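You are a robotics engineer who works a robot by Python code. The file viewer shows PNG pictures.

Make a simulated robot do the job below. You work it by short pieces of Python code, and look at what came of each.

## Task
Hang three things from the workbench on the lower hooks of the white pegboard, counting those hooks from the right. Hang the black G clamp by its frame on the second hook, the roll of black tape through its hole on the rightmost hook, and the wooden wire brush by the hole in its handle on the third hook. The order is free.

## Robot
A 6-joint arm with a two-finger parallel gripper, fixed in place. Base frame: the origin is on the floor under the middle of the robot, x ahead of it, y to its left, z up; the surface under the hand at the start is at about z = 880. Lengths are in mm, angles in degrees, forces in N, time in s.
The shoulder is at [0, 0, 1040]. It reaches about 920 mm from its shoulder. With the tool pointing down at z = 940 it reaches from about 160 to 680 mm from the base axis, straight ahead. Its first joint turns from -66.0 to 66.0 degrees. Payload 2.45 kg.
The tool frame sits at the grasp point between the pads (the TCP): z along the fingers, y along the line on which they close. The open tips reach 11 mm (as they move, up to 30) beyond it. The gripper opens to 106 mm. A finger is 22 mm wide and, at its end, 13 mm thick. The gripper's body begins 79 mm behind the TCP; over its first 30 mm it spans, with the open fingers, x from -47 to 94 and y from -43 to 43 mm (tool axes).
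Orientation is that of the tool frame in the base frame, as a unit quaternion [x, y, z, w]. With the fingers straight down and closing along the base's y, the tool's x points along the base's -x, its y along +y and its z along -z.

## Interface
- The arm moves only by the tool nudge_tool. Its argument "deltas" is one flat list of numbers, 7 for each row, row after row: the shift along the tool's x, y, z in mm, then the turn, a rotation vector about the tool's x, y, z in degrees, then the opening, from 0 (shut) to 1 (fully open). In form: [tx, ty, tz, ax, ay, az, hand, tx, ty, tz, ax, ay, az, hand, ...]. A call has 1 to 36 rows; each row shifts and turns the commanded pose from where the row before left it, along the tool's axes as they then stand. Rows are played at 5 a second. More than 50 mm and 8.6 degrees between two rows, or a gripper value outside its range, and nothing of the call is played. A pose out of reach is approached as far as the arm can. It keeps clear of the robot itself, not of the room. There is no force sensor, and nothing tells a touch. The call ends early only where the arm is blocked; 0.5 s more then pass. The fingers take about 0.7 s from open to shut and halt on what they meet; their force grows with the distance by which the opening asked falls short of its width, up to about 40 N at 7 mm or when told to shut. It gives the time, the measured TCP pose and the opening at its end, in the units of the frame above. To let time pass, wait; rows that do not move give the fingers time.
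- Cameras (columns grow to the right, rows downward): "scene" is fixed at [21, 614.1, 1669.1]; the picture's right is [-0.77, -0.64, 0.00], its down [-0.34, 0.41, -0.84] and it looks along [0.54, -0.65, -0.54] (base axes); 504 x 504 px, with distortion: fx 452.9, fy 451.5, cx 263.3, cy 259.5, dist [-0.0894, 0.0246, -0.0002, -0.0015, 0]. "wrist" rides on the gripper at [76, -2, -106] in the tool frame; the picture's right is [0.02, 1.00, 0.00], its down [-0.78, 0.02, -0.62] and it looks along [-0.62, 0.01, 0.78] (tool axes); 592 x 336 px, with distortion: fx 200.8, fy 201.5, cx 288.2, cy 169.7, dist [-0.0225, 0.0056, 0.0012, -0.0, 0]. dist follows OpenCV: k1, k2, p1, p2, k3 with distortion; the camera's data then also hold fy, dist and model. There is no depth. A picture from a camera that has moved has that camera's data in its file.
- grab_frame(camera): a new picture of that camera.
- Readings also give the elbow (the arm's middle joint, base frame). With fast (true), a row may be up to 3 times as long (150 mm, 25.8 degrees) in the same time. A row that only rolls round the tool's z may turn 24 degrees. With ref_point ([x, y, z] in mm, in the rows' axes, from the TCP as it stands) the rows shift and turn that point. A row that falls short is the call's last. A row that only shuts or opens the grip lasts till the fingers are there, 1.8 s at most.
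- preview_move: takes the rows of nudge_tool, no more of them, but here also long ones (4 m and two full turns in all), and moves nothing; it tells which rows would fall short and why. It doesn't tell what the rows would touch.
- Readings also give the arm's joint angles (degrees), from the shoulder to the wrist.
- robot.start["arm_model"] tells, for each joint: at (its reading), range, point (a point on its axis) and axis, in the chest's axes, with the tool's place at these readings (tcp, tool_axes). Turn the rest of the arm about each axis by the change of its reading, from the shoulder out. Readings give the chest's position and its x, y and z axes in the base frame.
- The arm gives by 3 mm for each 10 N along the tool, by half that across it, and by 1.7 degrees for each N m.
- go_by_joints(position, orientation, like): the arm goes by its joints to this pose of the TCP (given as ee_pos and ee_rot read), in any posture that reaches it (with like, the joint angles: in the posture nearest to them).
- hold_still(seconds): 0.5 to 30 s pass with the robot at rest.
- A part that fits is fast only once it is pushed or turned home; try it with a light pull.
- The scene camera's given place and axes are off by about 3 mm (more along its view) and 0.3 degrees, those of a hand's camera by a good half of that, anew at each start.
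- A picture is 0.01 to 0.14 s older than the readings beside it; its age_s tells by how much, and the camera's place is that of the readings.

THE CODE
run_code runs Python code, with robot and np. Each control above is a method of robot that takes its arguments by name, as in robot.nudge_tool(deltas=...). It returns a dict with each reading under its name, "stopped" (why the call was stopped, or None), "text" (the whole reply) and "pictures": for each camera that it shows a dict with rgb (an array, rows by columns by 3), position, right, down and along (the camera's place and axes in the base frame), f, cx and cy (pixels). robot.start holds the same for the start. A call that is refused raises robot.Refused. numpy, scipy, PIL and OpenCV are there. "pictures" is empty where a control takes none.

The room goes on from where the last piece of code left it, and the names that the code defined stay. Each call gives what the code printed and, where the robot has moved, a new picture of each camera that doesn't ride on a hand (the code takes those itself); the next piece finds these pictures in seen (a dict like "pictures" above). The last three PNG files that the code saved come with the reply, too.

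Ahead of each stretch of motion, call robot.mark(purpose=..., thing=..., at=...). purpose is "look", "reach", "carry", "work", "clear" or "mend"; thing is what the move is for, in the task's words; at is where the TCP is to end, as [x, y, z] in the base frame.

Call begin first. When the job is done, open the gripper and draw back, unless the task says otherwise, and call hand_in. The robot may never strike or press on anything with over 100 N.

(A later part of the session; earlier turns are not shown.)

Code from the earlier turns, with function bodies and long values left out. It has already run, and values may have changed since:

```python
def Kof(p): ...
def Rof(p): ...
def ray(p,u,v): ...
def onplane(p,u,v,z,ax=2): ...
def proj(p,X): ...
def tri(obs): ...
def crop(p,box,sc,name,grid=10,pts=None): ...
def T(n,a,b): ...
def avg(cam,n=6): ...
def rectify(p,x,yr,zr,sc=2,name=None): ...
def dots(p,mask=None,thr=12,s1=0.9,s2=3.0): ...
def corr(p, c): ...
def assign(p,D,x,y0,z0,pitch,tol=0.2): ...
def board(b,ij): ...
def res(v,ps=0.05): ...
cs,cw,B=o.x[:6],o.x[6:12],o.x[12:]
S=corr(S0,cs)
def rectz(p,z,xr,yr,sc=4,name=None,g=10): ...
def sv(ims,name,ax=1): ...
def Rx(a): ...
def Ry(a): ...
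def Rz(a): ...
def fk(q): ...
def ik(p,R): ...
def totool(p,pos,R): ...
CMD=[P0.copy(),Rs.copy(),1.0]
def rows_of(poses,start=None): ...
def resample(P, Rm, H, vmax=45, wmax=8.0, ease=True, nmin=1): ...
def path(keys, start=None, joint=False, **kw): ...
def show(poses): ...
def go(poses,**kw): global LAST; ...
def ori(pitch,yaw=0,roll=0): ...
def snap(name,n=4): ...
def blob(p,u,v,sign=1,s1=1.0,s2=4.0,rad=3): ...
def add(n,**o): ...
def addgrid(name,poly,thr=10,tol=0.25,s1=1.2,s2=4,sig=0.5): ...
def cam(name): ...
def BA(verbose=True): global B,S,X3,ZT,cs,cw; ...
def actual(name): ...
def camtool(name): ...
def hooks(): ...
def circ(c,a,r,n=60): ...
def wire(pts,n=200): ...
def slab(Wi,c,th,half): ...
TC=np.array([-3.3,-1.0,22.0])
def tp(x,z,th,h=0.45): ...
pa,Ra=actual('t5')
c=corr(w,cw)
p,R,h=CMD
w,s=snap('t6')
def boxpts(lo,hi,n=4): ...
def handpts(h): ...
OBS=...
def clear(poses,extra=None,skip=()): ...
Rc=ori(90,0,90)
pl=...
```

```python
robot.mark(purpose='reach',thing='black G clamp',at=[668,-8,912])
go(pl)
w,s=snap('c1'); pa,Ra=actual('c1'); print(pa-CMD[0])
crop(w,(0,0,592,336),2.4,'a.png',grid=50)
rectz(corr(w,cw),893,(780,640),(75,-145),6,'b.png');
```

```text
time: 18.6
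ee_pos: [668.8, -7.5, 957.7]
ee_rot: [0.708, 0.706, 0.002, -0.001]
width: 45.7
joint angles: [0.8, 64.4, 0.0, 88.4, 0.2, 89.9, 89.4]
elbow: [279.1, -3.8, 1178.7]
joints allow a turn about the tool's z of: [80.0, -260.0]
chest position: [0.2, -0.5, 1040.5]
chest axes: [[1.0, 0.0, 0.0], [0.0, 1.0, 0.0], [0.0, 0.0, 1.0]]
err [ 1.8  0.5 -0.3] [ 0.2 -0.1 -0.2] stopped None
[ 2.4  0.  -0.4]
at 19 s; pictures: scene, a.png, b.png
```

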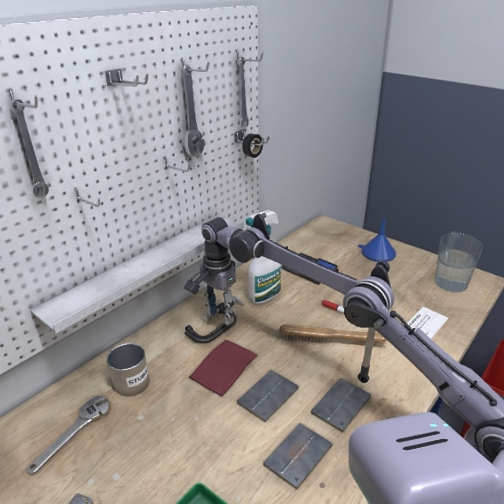

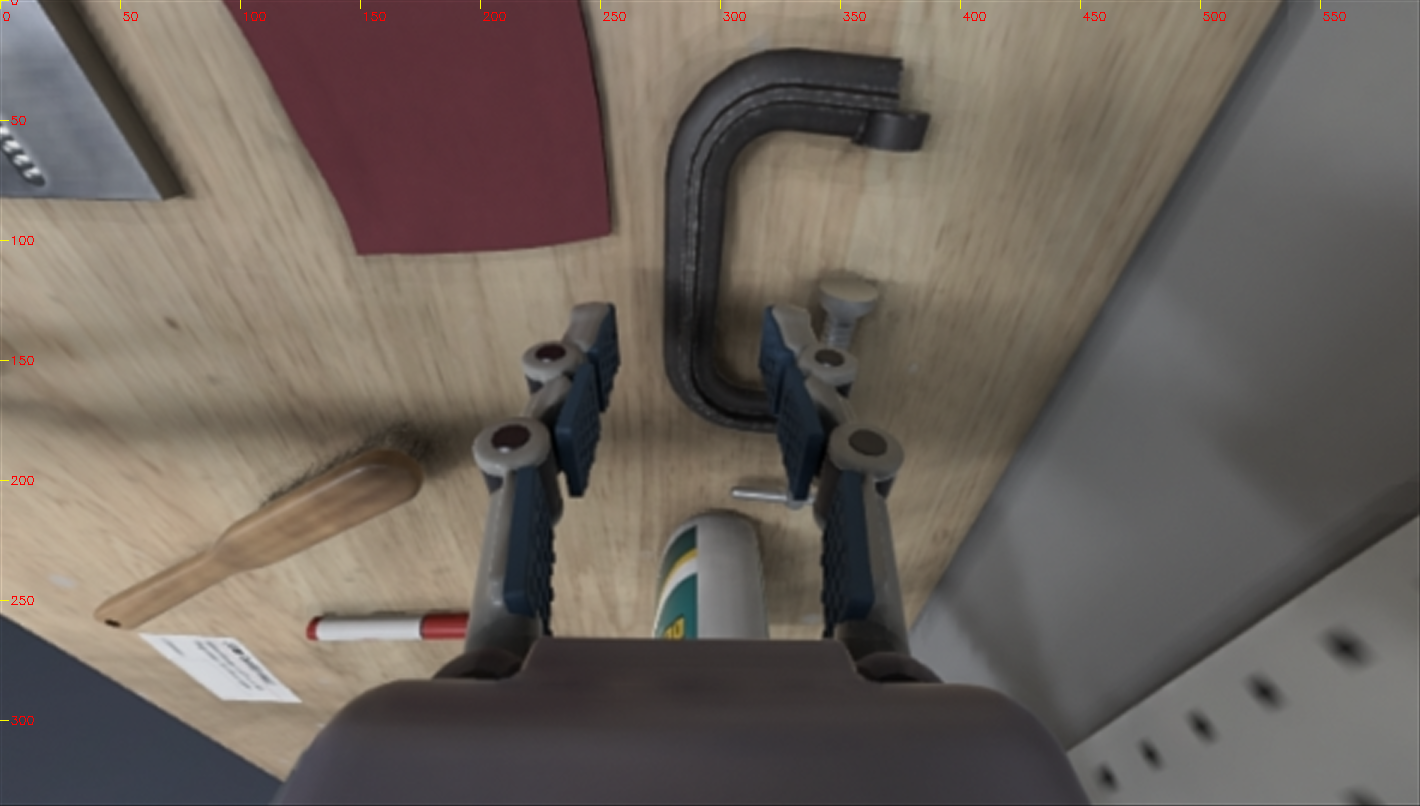

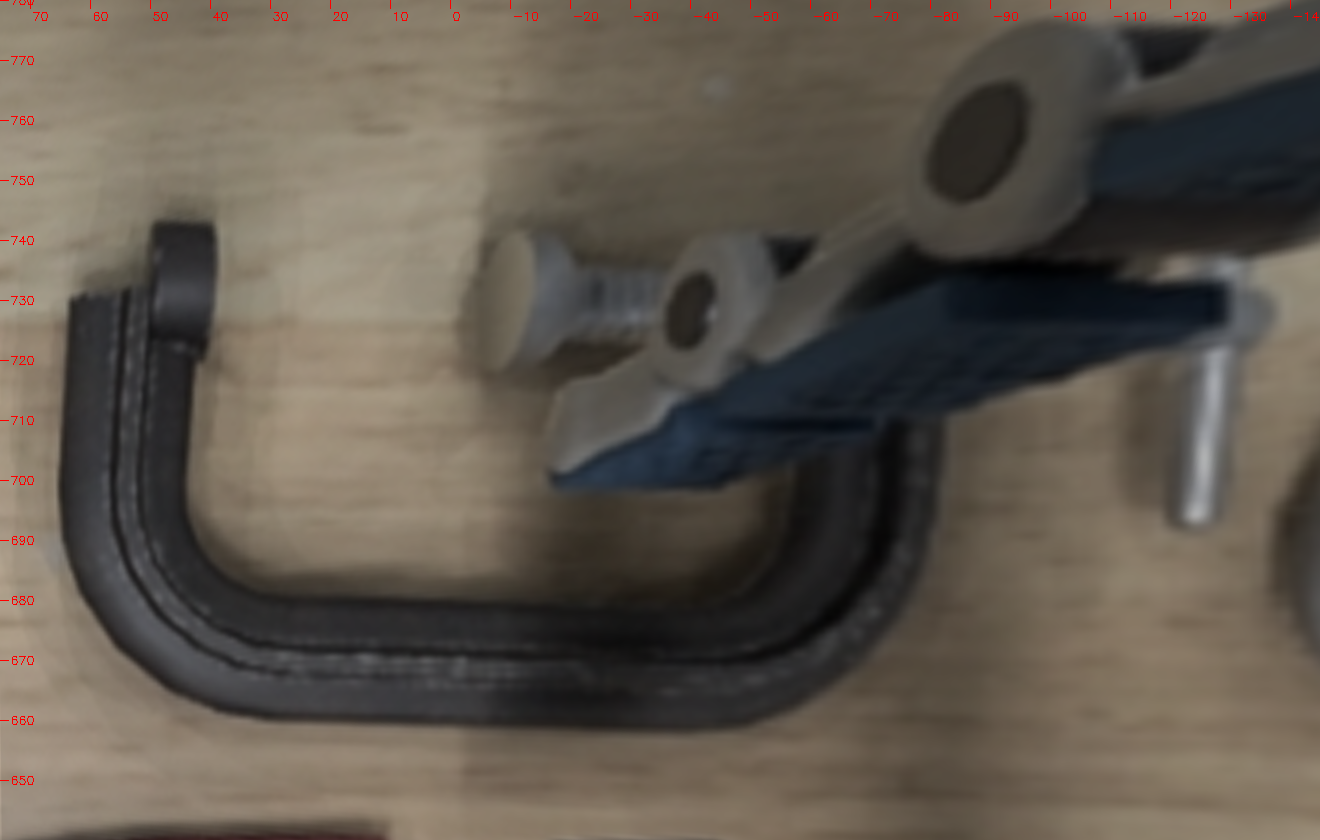

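```python
Rc=ori(90,-1.8,90)
g=np.array([669.6,-10,912.5])-np.array([1.5,0.2,-1.0])
p0=CMD[0].copy()
pl=[(p0+(g-p0)*f,ori(90,-1.8*min(1,f*1.5),90),h) for f,h in((0.35,0.43),(0.7,0.42),(0.92,0.4),(1,0.4),(1,0.4),(1,0.0))]
go(pl)
w,s=snap('c2'); pa,Ra=actual('c2'); print(pa,pa-CMD[0])
crop(w,(180,0,440,230),5,'a.png',grid=20)
rectz(corr(w,cw),891,(780,640),(75,-145),6,'b.png');
```

```text
time: 20.4
ee_pos: [668.3, -10.0, 912.9]
ee_rot: [0.72, 0.694, 0.0, -0.001]
width: 21.5
joint angles: [0.8, 64.9, 0.0, 96.7, 0.1, 90.0, 91.1]
elbow: [283.9, -5.3, 1171.4]
joints allow a turn about the tool's z of: [80.0, -260.0]
chest position: [0.2, -0.5, 1040.5]
chest axes: [[1.0, 0.0, 0.0], [0.0, 1.0, 0.0], [0.0, 0.0, 1.0]]
err [ 0.2  0.2 -0.6] [ 0.1  0.1 -0.3] stopped None
[668.7  -9.4 912.9] [ 0.6  0.8 -0.6]
at 20 s; pictures: scene, a.png, b.png
```

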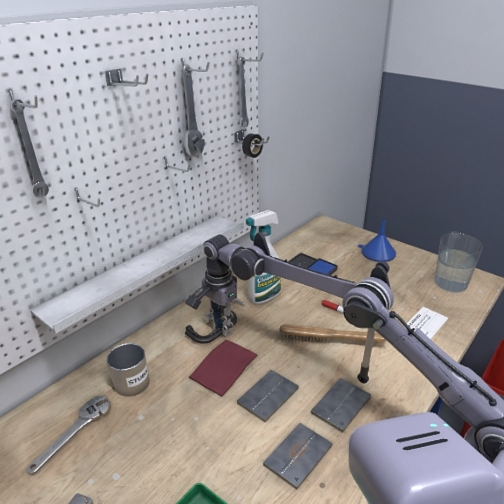

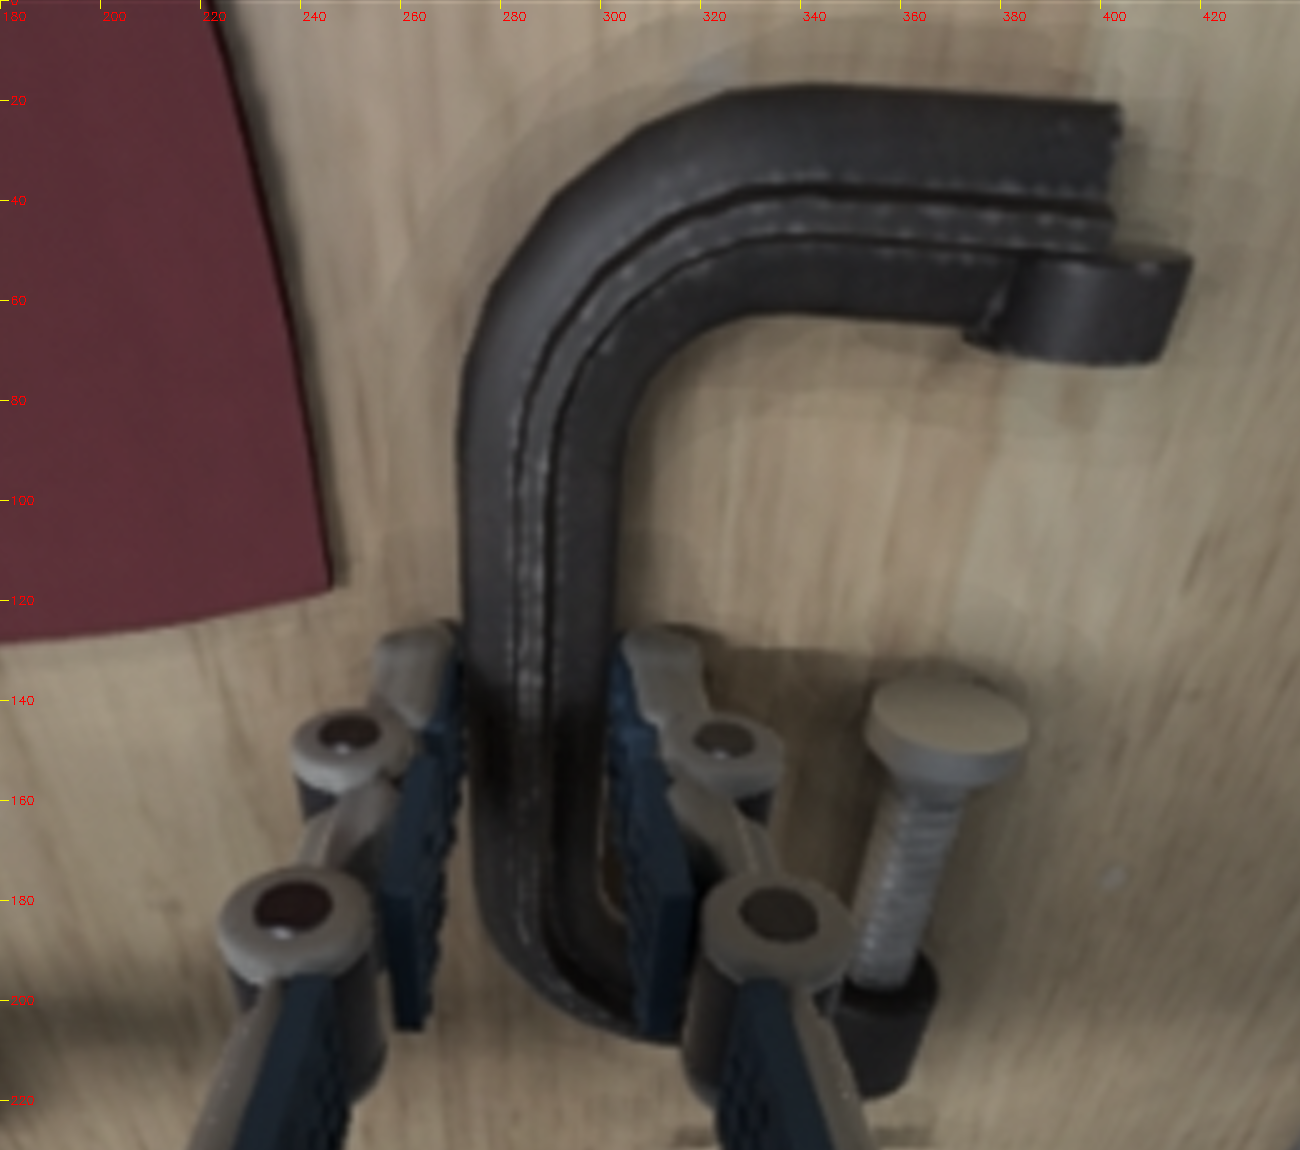

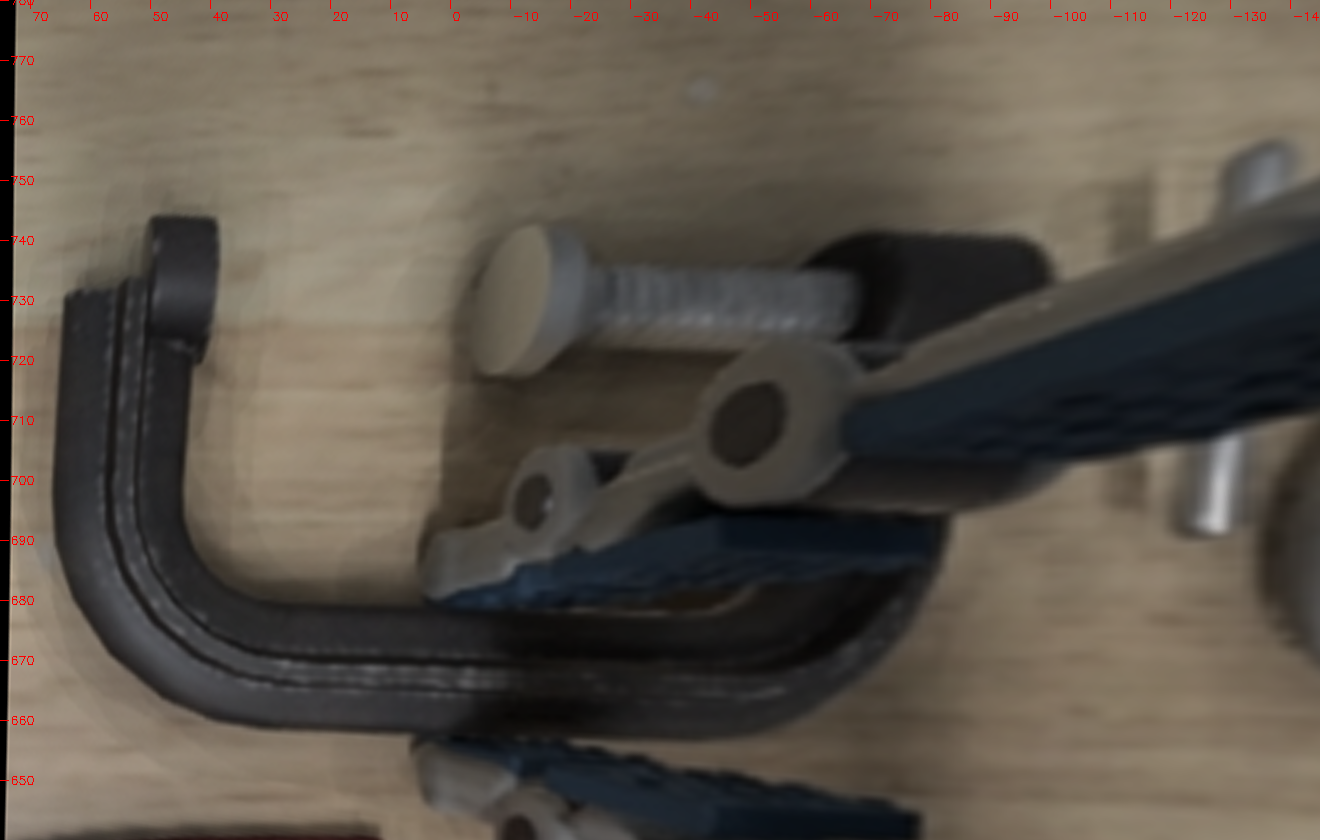

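```python
CL=np.concatenate([boxpts([-71,-11,12],[75,11,30],6),boxpts([53,0,10],[75,76,33],4),boxpts([-73,0,8],[-50,76,34],4),boxpts([-122,55,14],[0,69,28],6),boxpts([-120,28,16],[-112,96,26],4)])
H2T=X3.get('h2tip',np.array([744,-16.3,1319.9]));Y2=-16.3
Rk=ori(12,0,-30)
PASS=np.array([-33,36,21.]); 
ppre=np.array([748,Y2,1311])-Rk[:,2]*50-Rk@PASS
print(ppre)
pl=path([(CMD[0]+[-8,3,40],ori(89,-1.8,89),0),(np.array([600,10,1050.]),ori(65,0,55),0),(np.array([600,-25,1200.]),ori(35,0,8),0),(ppre,Rk,0)],wmax=7.5);show(pl);clear(pl,CL)
```

```text
[ 676.4  -64.  1315.4]
[664.4  -8.8 934.9] z [0.01, -0.0, -1.0] h0.00 [ 0.7 62.  95.2 -0.  89.5 90.6] 575
[654.5  -5.4 967.1] z [0.06, -0.01, -1.0] h0.00 [ 0.2 54.8 95.5 -0.7 86.7 87.2] 562
[642.3  -1.7 986.6] z [0.13, -0.03, -0.99] h0.00 [-0.4 47.1 98.4 -1.6 82.7 82. ] 541
[ 628.8    2.2 1002.3] z [0.2, -0.03, -0.98] h0.00 [ -1.   40.2 101.1  -2.1  78.6  76.6] 517
[ 615.9    5.7 1015.8] z [0.27, -0.03, -0.96] h0.00 [ -1.4  34.1 103.1  -2.3  74.5  71.1] 495
[ 605.8    8.4 1029.2] z [0.34, -0.02, -0.94] h0.00 [ -1.5  28.9 104.4  -2.   70.4  65.2] 475
[ 600.4    9.9 1044.2] z [0.4, -0.01, -0.92] h0.00 [ -1.3  24.8 104.6  -1.   66.4  58.7] 461
[ 600.     9.5 1062. ] z [0.46, -0.02, -0.89] h0.00 [ -1.6  21.8 103.6  -1.9  62.6  53.3] 454
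[ 600.     7.3 1080.9] z [0.52, -0.04, -0.85] h0.00 [ -1.9  18.9 102.4  -3.7  58.8  48.4] 448
[ 600.     3.4 1100.5] z [0.58, -0.05, -0.81] h0.00 [ -1.8  16.2 101.1  -4.8  54.8  42.9] 443
[ 600.    -1.6 1120.5] z [0.63, -0.05, -0.77] h0.00 [-1.4 13.5 99.8 -5.2 50.8 36.8] 438
[ 600.    -7.3 1140.8] z [0.69, -0.05, -0.73] h0.00 [-0.6 11.  98.4 -4.7 46.7 29.9] 434
[ 600.   -13.4 1161.1] z [0.74, -0.04, -0.68] h0.00 [ 0.5  8.8 97.  -3.  42.6 21.9] 431
[ 600.   -19.5 1181.2] z [0.78, -0.02, -0.62] h0.00 [ 1.8  6.8 95.6  0.1 38.6 12.6] 429
[ 600.   -25.2 1200.8] z [0.82, -0.0, -0.57] h0.00 [ 3.4  5.1 94.2  4.8 35.   1.9] 428
[ 603.3  -30.8 1220. ] z [0.86, -0.02, -0.52] h0.00 [ 3.6  4.2 92.9  3.9 31.2 -3.7] 429
[ 611.7  -36.8 1239.1] z [0.89, -0.03, -0.46] h0.00 [  4.1   4.4  91.7   4.2  27.4 -10.3] 435
[ 624.3  -43.1 1258.1] z [0.92, -0.03, -0.4] h0.00 [  4.8   5.6  90.5   6.2  23.6 -18.5] 443
[ 639.9  -49.7 1277. ] z [0.94, -0.03, -0.34] h0.00 [  5.7   7.6  89.3  10.6  20.  -29.1] 454
[ 657.3  -56.5 1295.8] z [0.96, -0.02, -0.27] h0.00 [  6.7  10.1  88.   18.8  16.8 -43.4] 467
[ 670.   -61.5 1308.9] z [0.97, -0.01, -0.23] h0.00 [  7.5  12.2  86.9  27.6  15.  -56.4] 477
[ 676.4  -64.  1315.4] z [0.98, 0.0, -0.21] h0.00 [  7.9  13.4  86.3  33.   14.4 -63.9] 483
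22 rows 33.83725264770016 7.256242297949014
every row is in reach
{'shelf': (0, 6), 'bottle': (18, 0), 'bottletop': (56, 5), 'h2': (29, 21), 'table': (21, 0)}
at 20 s; pictures: scene
```

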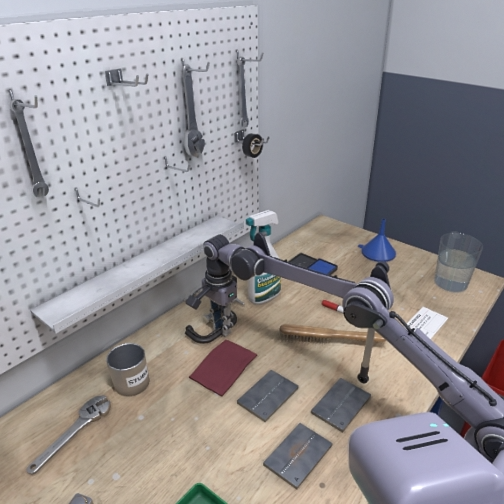

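```python
Rk=ori(12,-3,-30)
ppre=np.array([748,Y2,1311])-Rk[:,2]*50-Rk@PASS
pl=path([(CMD[0]+[-12,4,36],ori(89,-1.8,89),0),(np.array([570,12,1060.]),ori(68,0,72),0),(np.array([575,-20,1215.]),ori(38,-2,20),0),(ppre,Rk,0)],wmax=7.5);show(pl);clear(pl,CL)
```

```text
[662.   -8.  934.1] z [0.01, -0.0, -1.0] h0.00 [ 0.6 61.2 96.1 -0.  89.4 90.6] 572
[643.5  -3.  969.8] z [0.08, -0.01, -1.0] h0.00 [ 0.1 50.7 98.6 -0.5 85.7 87.8] 548
[ 615.3    3.1 1000.3] z [0.17, -0.02, -0.99] h0.00 [ -0.7  38.8 102.2  -1.   80.3  83.8] 511
[ 587.4    8.7 1028.1] z [0.26, -0.01, -0.97] h0.00 [ -1.3  28.4 103.8  -1.2  74.9  79.7] 475
[ 571.    11.8 1053.4] z [0.35, -0.0, -0.94] h0.00 [ -1.5  21.  103.4  -0.8  69.5  75.1] 452
[ 570.    11.5 1076.7] z [0.41, -0.02, -0.91] h0.00 [ -2.   17.5 101.2  -2.3  65.6  70.3] 447
[ 570.2    9.5 1098.7] z [0.47, -0.05, -0.88] h0.00 [-2.5 14.8 98.8 -4.3 62.1 65.5] 446
[ 570.6    6.3 1119.7] z [0.53, -0.06, -0.85] h0.00 [-2.6 12.2 96.8 -5.8 58.5 60.3] 444
[ 571.1    2.  1139.6] z [0.58, -0.07, -0.81] h0.00 [-2.4  9.8 95.  -6.8 54.7 54.6] 442
[ 571.8   -2.9 1158.5] z [0.63, -0.07, -0.77] h0.00 [-1.9  7.6 93.5 -7.  50.9 48.2] 439
[ 572.6   -8.2 1176.5] z [0.68, -0.07, -0.73] h0.00 [-1.1  5.5 92.1 -6.4 46.9 41.1] 437
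[ 573.5  -13.5 1193.5] z [0.73, -0.06, -0.68] h0.00 [ 0.1  3.7 90.9 -4.6 43.  32.9] 435
[ 574.6  -18.4 1209.7] z [0.77, -0.04, -0.63] h0.00 [ 1.4  2.1 89.9 -1.5 39.2 23.6] 433
[ 576.7  -23.  1225.2] z [0.81, -0.05, -0.59] h0.00 [ 1.8  1.1 89.  -1.9 35.9 17.5] 432
[ 582.7  -27.8 1240. ] z [0.84, -0.07, -0.54] h0.00 [ 1.8  0.9 88.1 -4.3 32.7 13.1] 435
[ 592.3  -32.7 1254.3] z [0.87, -0.08, -0.49] h0.00 [ 2.   1.5 87.6 -6.  29.4  8.2] 439
[ 604.8  -37.8 1268. ] z [0.9, -0.09, -0.43] h0.00 [ 2.4  2.7 87.2 -6.8 25.9  2.3] 444
[ 619.7  -43.1 1280.9] z [0.92, -0.09, -0.38] h0.00 [ 3.1  4.5 87.  -6.2 22.4 -4.8] 451
[ 636.4  -48.5 1293.1] z [0.94, -0.08, -0.32] h0.00 [  3.9   6.7  86.9  -3.6  18.9 -13.8] 459
[ 654.4  -54.1 1304.4] z [0.96, -0.07, -0.27] h0.00 [  4.9   9.4  86.8   2.2  15.4 -26. ] 469
[ 667.4  -58.1 1311.9] z [0.97, -0.06, -0.23] h0.00 [  5.7  11.5  86.6   9.3  13.3 -37.5] 476
[ 674.   -60.2 1315.4] z [0.98, -0.05, -0.21] h0.00 [  6.1  12.6  86.5  14.1  12.4 -44.4] 480
22 rows 41.925194906236435 7.208104592444926
every row is in reach
{'shelf': (30, 5), 'bottle': (19, 0), 'bottletop': (47, 3), 'h2': (29, 21), 'table': (20, 0)}
at 20 s; pictures: scene
```

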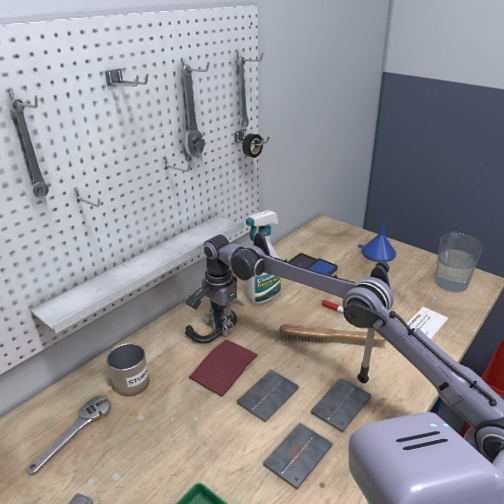

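```python
robot.mark(purpose='carry',thing='black G clamp',at=[755,-57,1258])
pl=[(CMD[0]+[-1,0.5,8],CMD[1],0)]+pl
go(pl)
w,s=snap('c3'); pa,Ra=actual('c3'); print(pa,pa-CMD[0])
crop(w,(180,0,440,260),4.6,'a.png',grid=20,pts=proj(corr(w,cw),[[744,Y2,1319.9],[752,Y2,1302],[825,Y2,1297.7]]))
crop(s,(140,110,290,240),7,'b.png');
```

```text
time: 25.5
ee_pos: [674.6, -62.7, 1316.5]
ee_rot: [-0.182, 0.756, -0.184, 0.601]
width: 21.5
joint angles: [6.1, 13.0, 0.0, 86.2, 12.4, 12.3, -43.1]
elbow: [69.7, -8.8, 1345.0]
joints allow a turn about the tool's z of: [220.0, -130.0]
chest position: [0.3, -0.5, 1040.5]
chest axes: [[1.0, 0.0, -0.0001], [0.0, 1.0, 0.0], [0.0001, 0.0, 1.0]]
err [ 0.6 -2.5  1.1] [-0.5  0.1 -0.4] stopped None
[ 675.5  -62.5 1316.1] [ 1.5 -2.3  0.7]
at 25 s; pictures: scene, a.png, b.png
```

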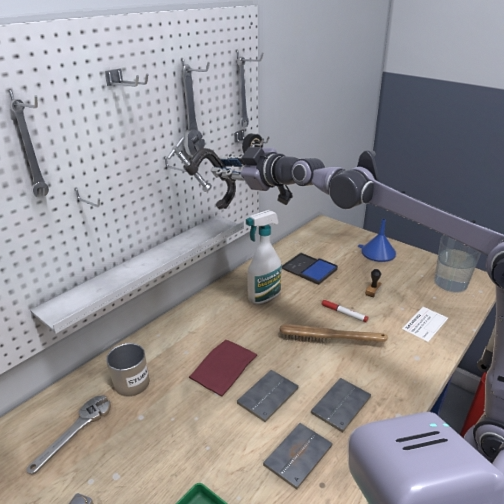

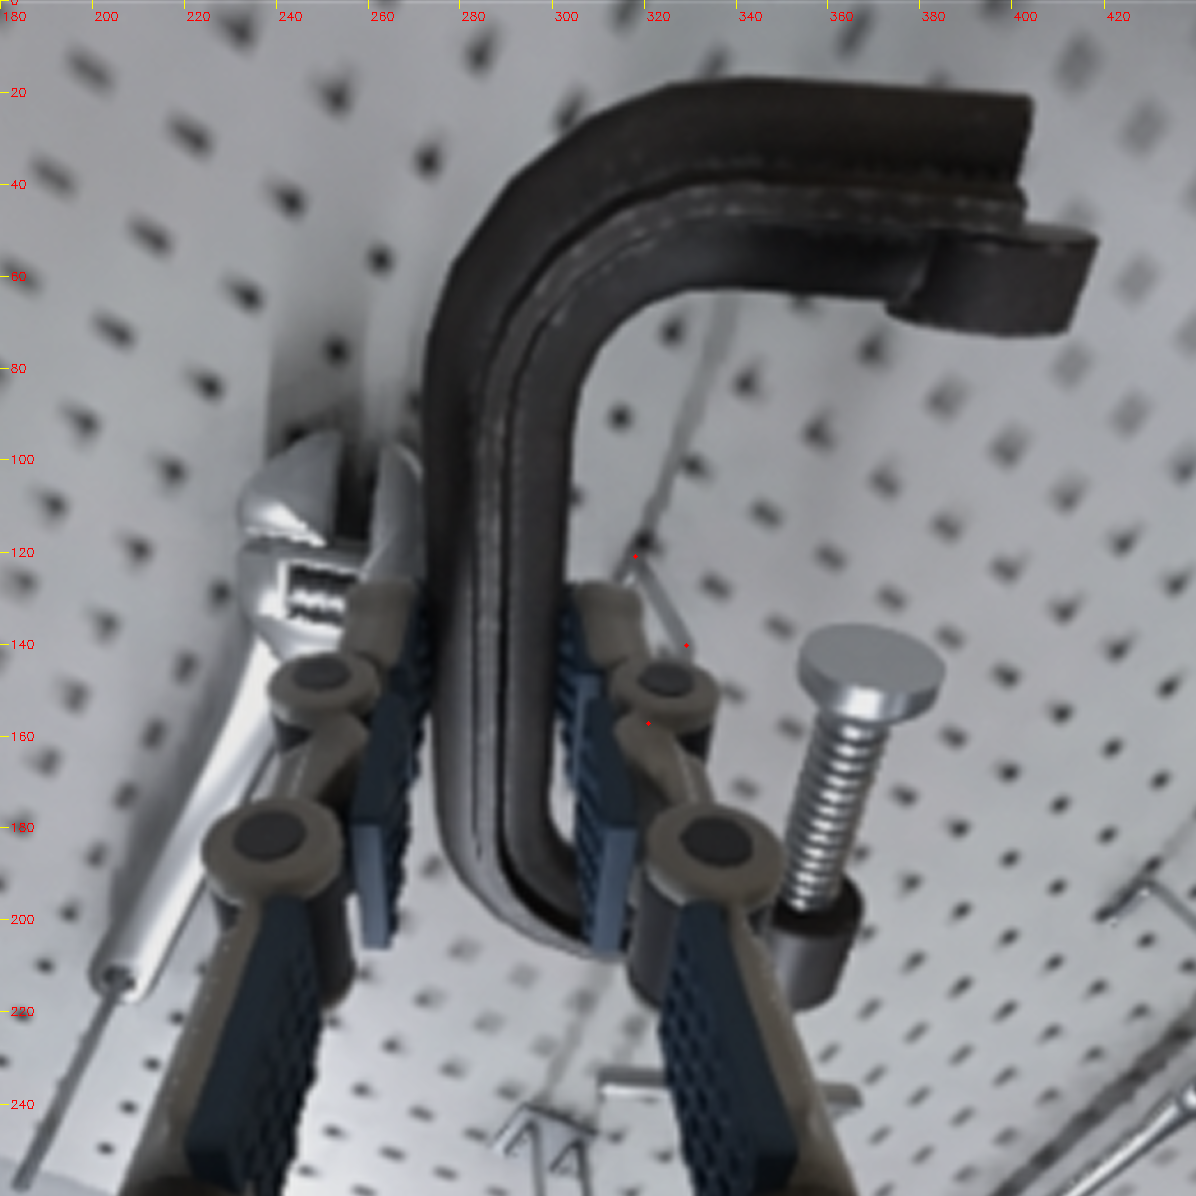

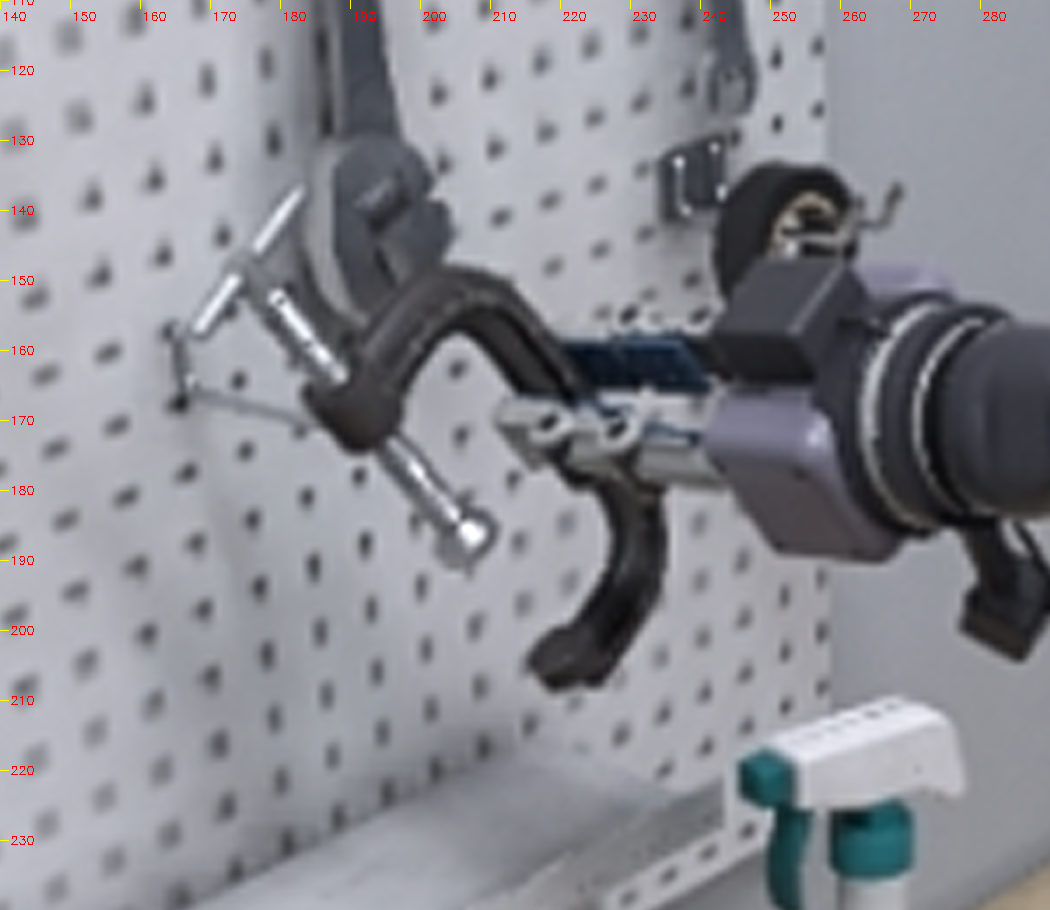

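```python
t=np.radians(np.linspace(0,90,8))
inner=np.concatenate([[[x,10.5,21] for x in range(40,-35,-10)],np.stack([-35-15*np.sin(t),25.5-15*np.cos(t),21+0*t],1),[[-50,y,21] for y in (32,40,48)],[[x,62,21] for x in range(-115,1,10)]])
crop(s,(160,130,250,215),11,'b.png',pts=proj(S,inner@Ra.T+pa))
crop(w,(240,100,400,240),7,'a.png',pts=proj(camtool('c3'),inner))
OFF=np.array([1.0,-0.5,-0.7])
def cp(pt,X,R=Rk,h=0): return (np.array(X,float)-R@np.array(pt,float)-OFF,R,h)
zk=Rk[:,2]
pl=[cp(PASS,np.array([748,Y2,1311])-zk*38),cp(PASS,np.array([748,Y2,1311])-zk*20),cp(PASS,[745,Y2,1311.5]),cp([-32.5,35,21],[757,Y2,1307.5]),cp([-34,32,21],[768,Y2,1302]),cp([-39,25,21],[776,Y2,1300.7]),cp([-43,21,21],[779,Y2,1300.4]),cp([-45,19.6,21],[779,Y2,1300.4])]
H2=wire([[744,Y2,1319.9],[752,Y2,1302],[825,Y2,1297.7]])
for p,R,h in pl:
    q=(H2-(p+OFF))@R; m=np.abs(q[:,2]-21)<12
    print(p,q[m][[0,-1]] .round(0).tolist() if m.any() else None)
show(pl);clear(pl,CL,skip=('h2',))
```

```text
[ 684.7  -60.3 1313.6] None
[ 702.3  -61.2 1309.9] None
[ 718.8  -62.2 1306.2] [[-40.0, 32.0, 18.0], [-27.0, 40.0, 33.0]]
[ 730.8  -61.1 1302.2] [[-36.0, 32.0, 9.0], [-29.0, 38.0, 33.0]]
[ 741.4  -59.2 1293.9] [[-31.0, 33.0, 9.0], [-35.0, 32.0, 33.0]]
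[ 747.9  -55.6 1285. ] [[-37.0, 25.0, 9.0], [-41.0, 25.0, 33.0]]
[ 749.9  -54.1 1279.3] [[-41.0, 21.0, 9.0], [-45.0, 21.0, 33.0]]
[ 749.4  -53.8 1276.9] [[-43.0, 20.0, 9.0], [-47.0, 19.0, 33.0]]
[ 684.7  -60.3 1313.6] z [0.98, -0.05, -0.21] h0.00 [  5.9  14.6  86.4  13.5  12.3 -43.9] 486
[ 702.3  -61.2 1309.9] z [0.98, -0.05, -0.21] h0.00 [  5.8  18.   86.1  13.1  12.3 -43.4] 497
[ 718.8  -62.2 1306.2] z [0.98, -0.05, -0.21] h0.00 [  5.8  21.3  85.6  12.7  12.3 -43. ] 508
[ 730.8  -61.1 1302.2] z [0.98, -0.05, -0.21] h0.00 [  5.5  23.6  85.5  11.6  12.3 -41.8] 515
[ 741.4  -59.2 1293.9] z [0.98, -0.05, -0.21] h0.00 [  5.2  25.7  86.2  10.1  12.2 -40.4] 518
[ 747.9  -55.6 1285. ] z [0.98, -0.05, -0.21] h0.00 [  4.7  26.9  87.4   8.   12.1 -38.2] 518
[ 749.9  -54.1 1279.3] z [0.98, -0.05, -0.21] h0.00 [  4.5  27.2  88.3   7.2  12.1 -37.4] 517
[ 749.4  -53.8 1276.9] z [0.98, -0.05, -0.21] h0.00 [  4.5  27.1  88.9   7.1  12.1 -37.3] 515
8 rows 17.99999999999991 1.2362255153665635e-14
every row is in reach
{'board': (28, 6), 'shelf': (51, 7), 'wrench': (18, 5)}
at 25 s; pictures: scene, b.png, a.png
```

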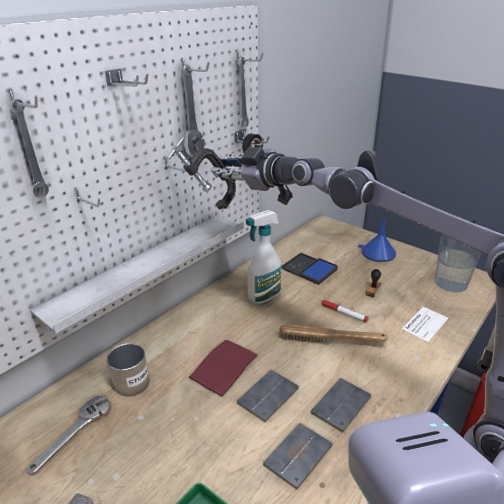

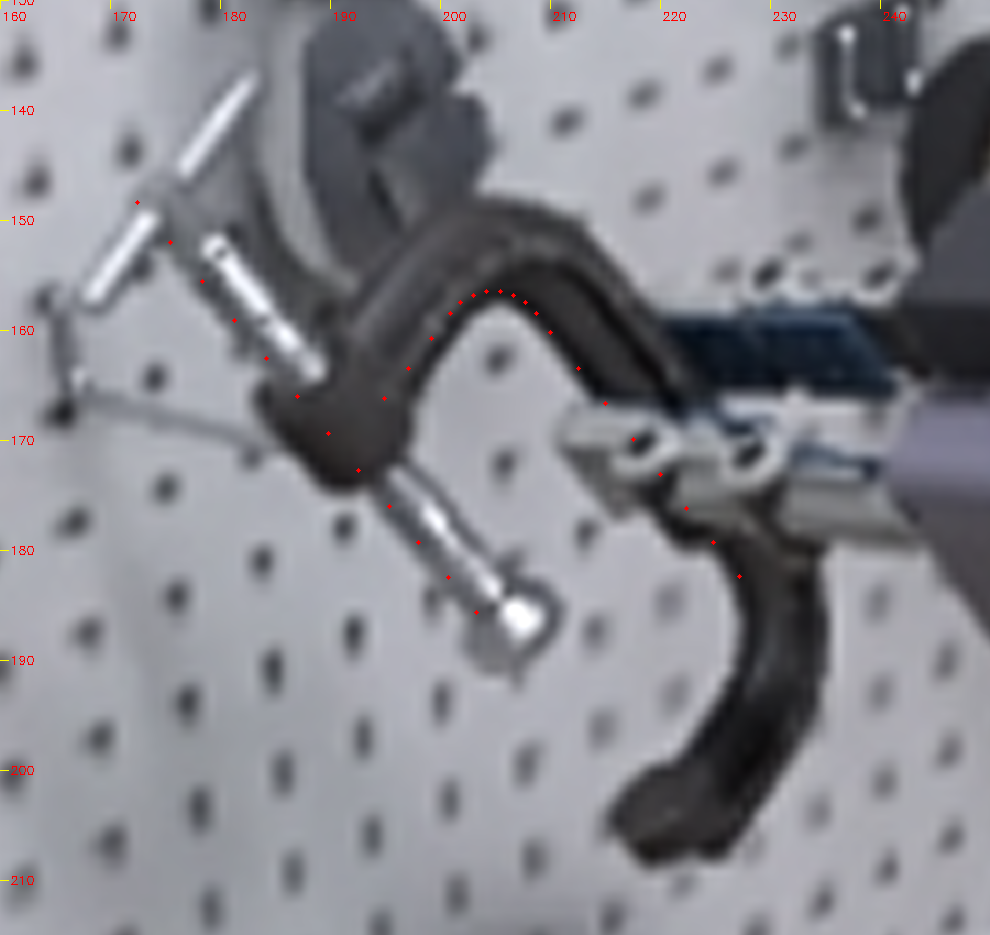

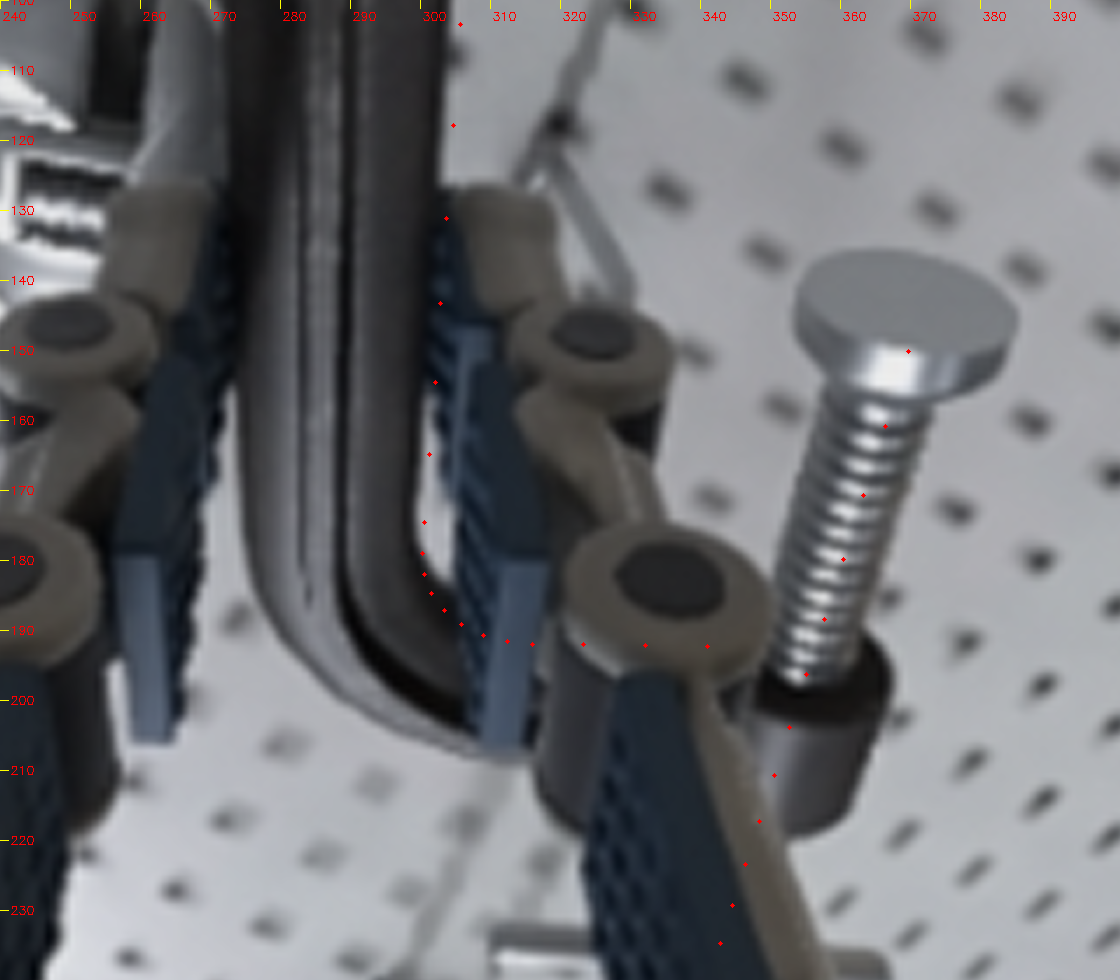

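```python
go(pl)
w,s=snap('c4'); pa,Ra=actual('c4'); print(pa,pa-CMD[0]); print((np.array([779,Y2,1300.4])-pa)@Ra)
crop(w,(220,60,420,260),5.5,'a.png',grid=20,pts=proj(corr(w,cw),[[744,Y2,1319.9],[752,Y2,1302],[825,Y2,1297.7]]))
crop(s,(135,130,255,235),9,'b.png');
```

```text
time: 27.5
ee_pos: [751.7, -54.5, 1278.7]
ee_rot: [-0.175, 0.753, -0.175, 0.61]
width: 21.5
joint angles: [4.6, 27.4, 0.0, 88.6, 8.4, 11.4, -37.6]
elbow: [144.0, -12.7, 1314.3]
joints allow a turn about the tool's z of: [210.0, -140.0]
chest position: [0.1, -0.5, 1040.5]
chest axes: [[1.0, 0.0, 0.0001], [0.0, 1.0, 0.0], [-0.0001, 0.0, 1.0]]
err [ 2.3 -0.7  1.8] [ 0.8 -0.8 -0.1] stopped None
[ 751.7  -54.2 1278.8] [ 2.3 -0.4  1.9]
[-41.9  21.6  20.7]
at 28 s; pictures: scene, a.png, b.png
```

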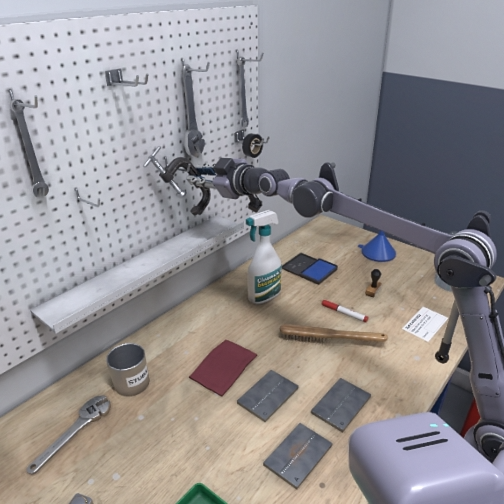

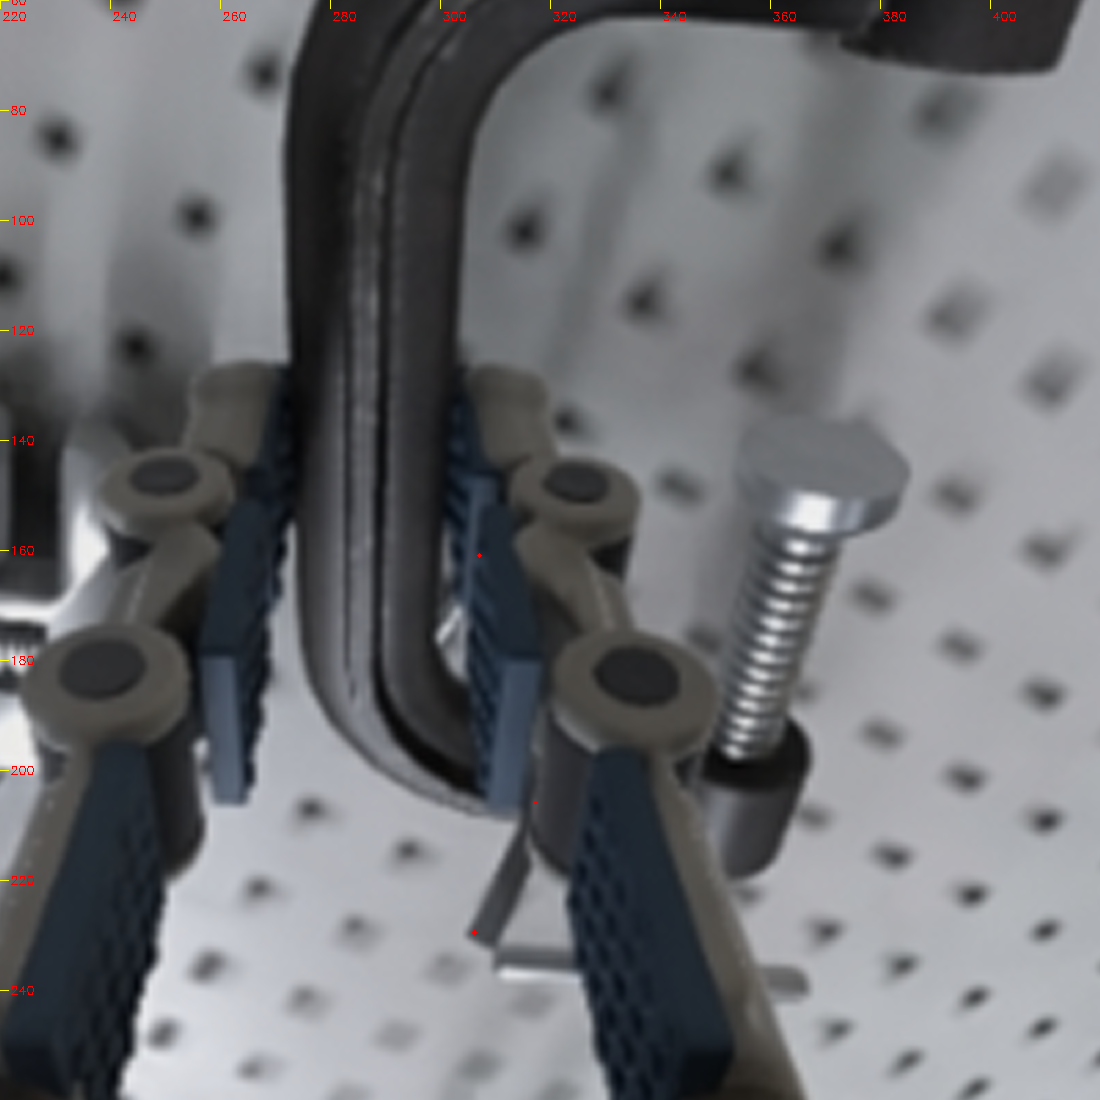

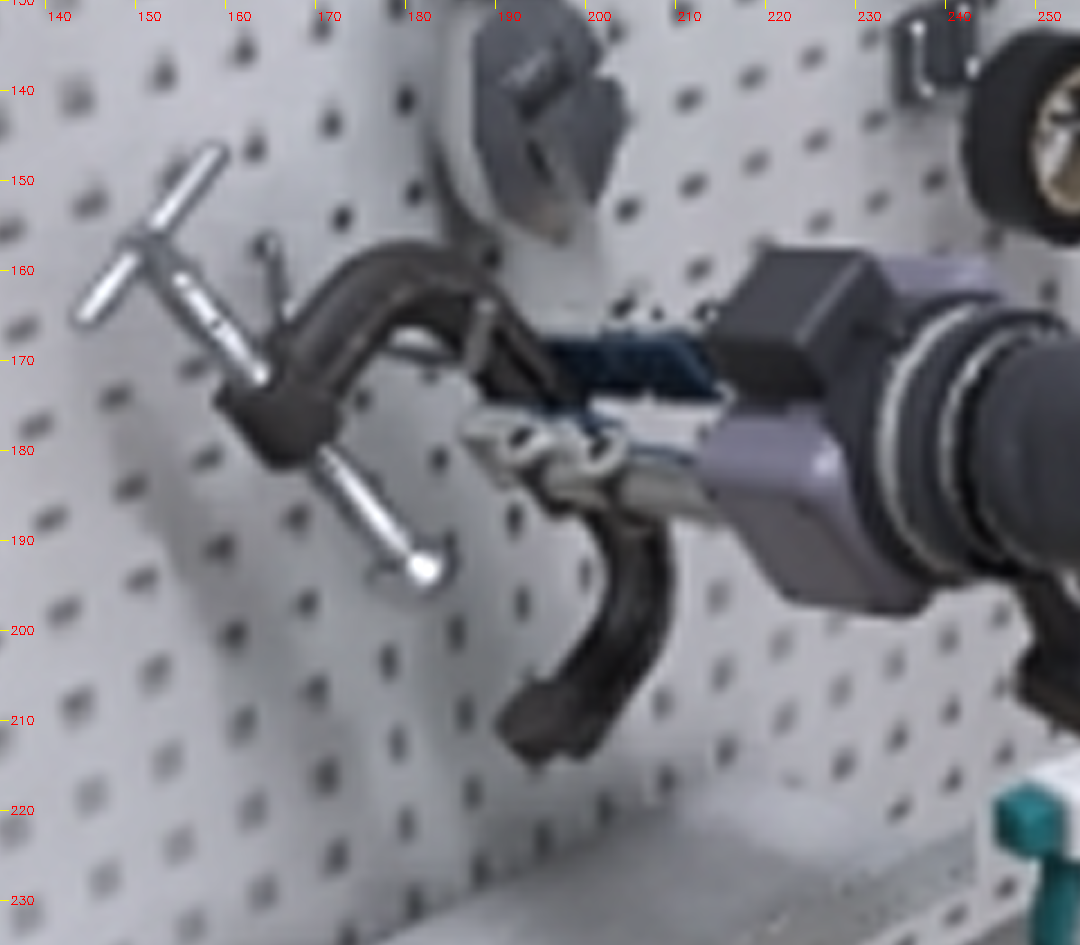

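```python
robot.mark(purpose='clear',thing='black G clamp',at=[680,-50,1283])
p,R,h=CMD; p=p.copy()
pl=[(p,R,0.25),(p,R,0.33),(p,R,0.42),(p,R,0.42),(p+[-10,0.5,1],R,0.42),(p+[-35,2,3],R,0.42),(p+[-70,4,6],R,0.42)]
go(pl)
w,s=snap('c5')
crop(w,(180,0,440,260),4.6,'a.png',grid=20)
crop(s,(135,130,255,235),9,'b.png');
```

```text
time: 30.2
ee_pos: [681.0, -48.7, 1282.9]
ee_rot: [-0.181, 0.757, -0.179, 0.602]
width: 44.8
joint angles: [4.6, 13.6, 0.0, 92.8, 6.8, 12.2, -37.0]
elbow: [73.8, -8.1, 1344.0]
joints allow a turn about the tool's z of: [210.0, -140.0]
chest position: [0.2, -0.5, 1040.5]
chest axes: [[1.0, 0.0, 0.0], [0.0, 1.0, 0.0], [0.0, 0.0, 1.0]]
err [ 1.6  1.1 -0. ] [ 0.   0.2 -0.1] stopped None
at 30 s; pictures: scene, a.png, b.png
```

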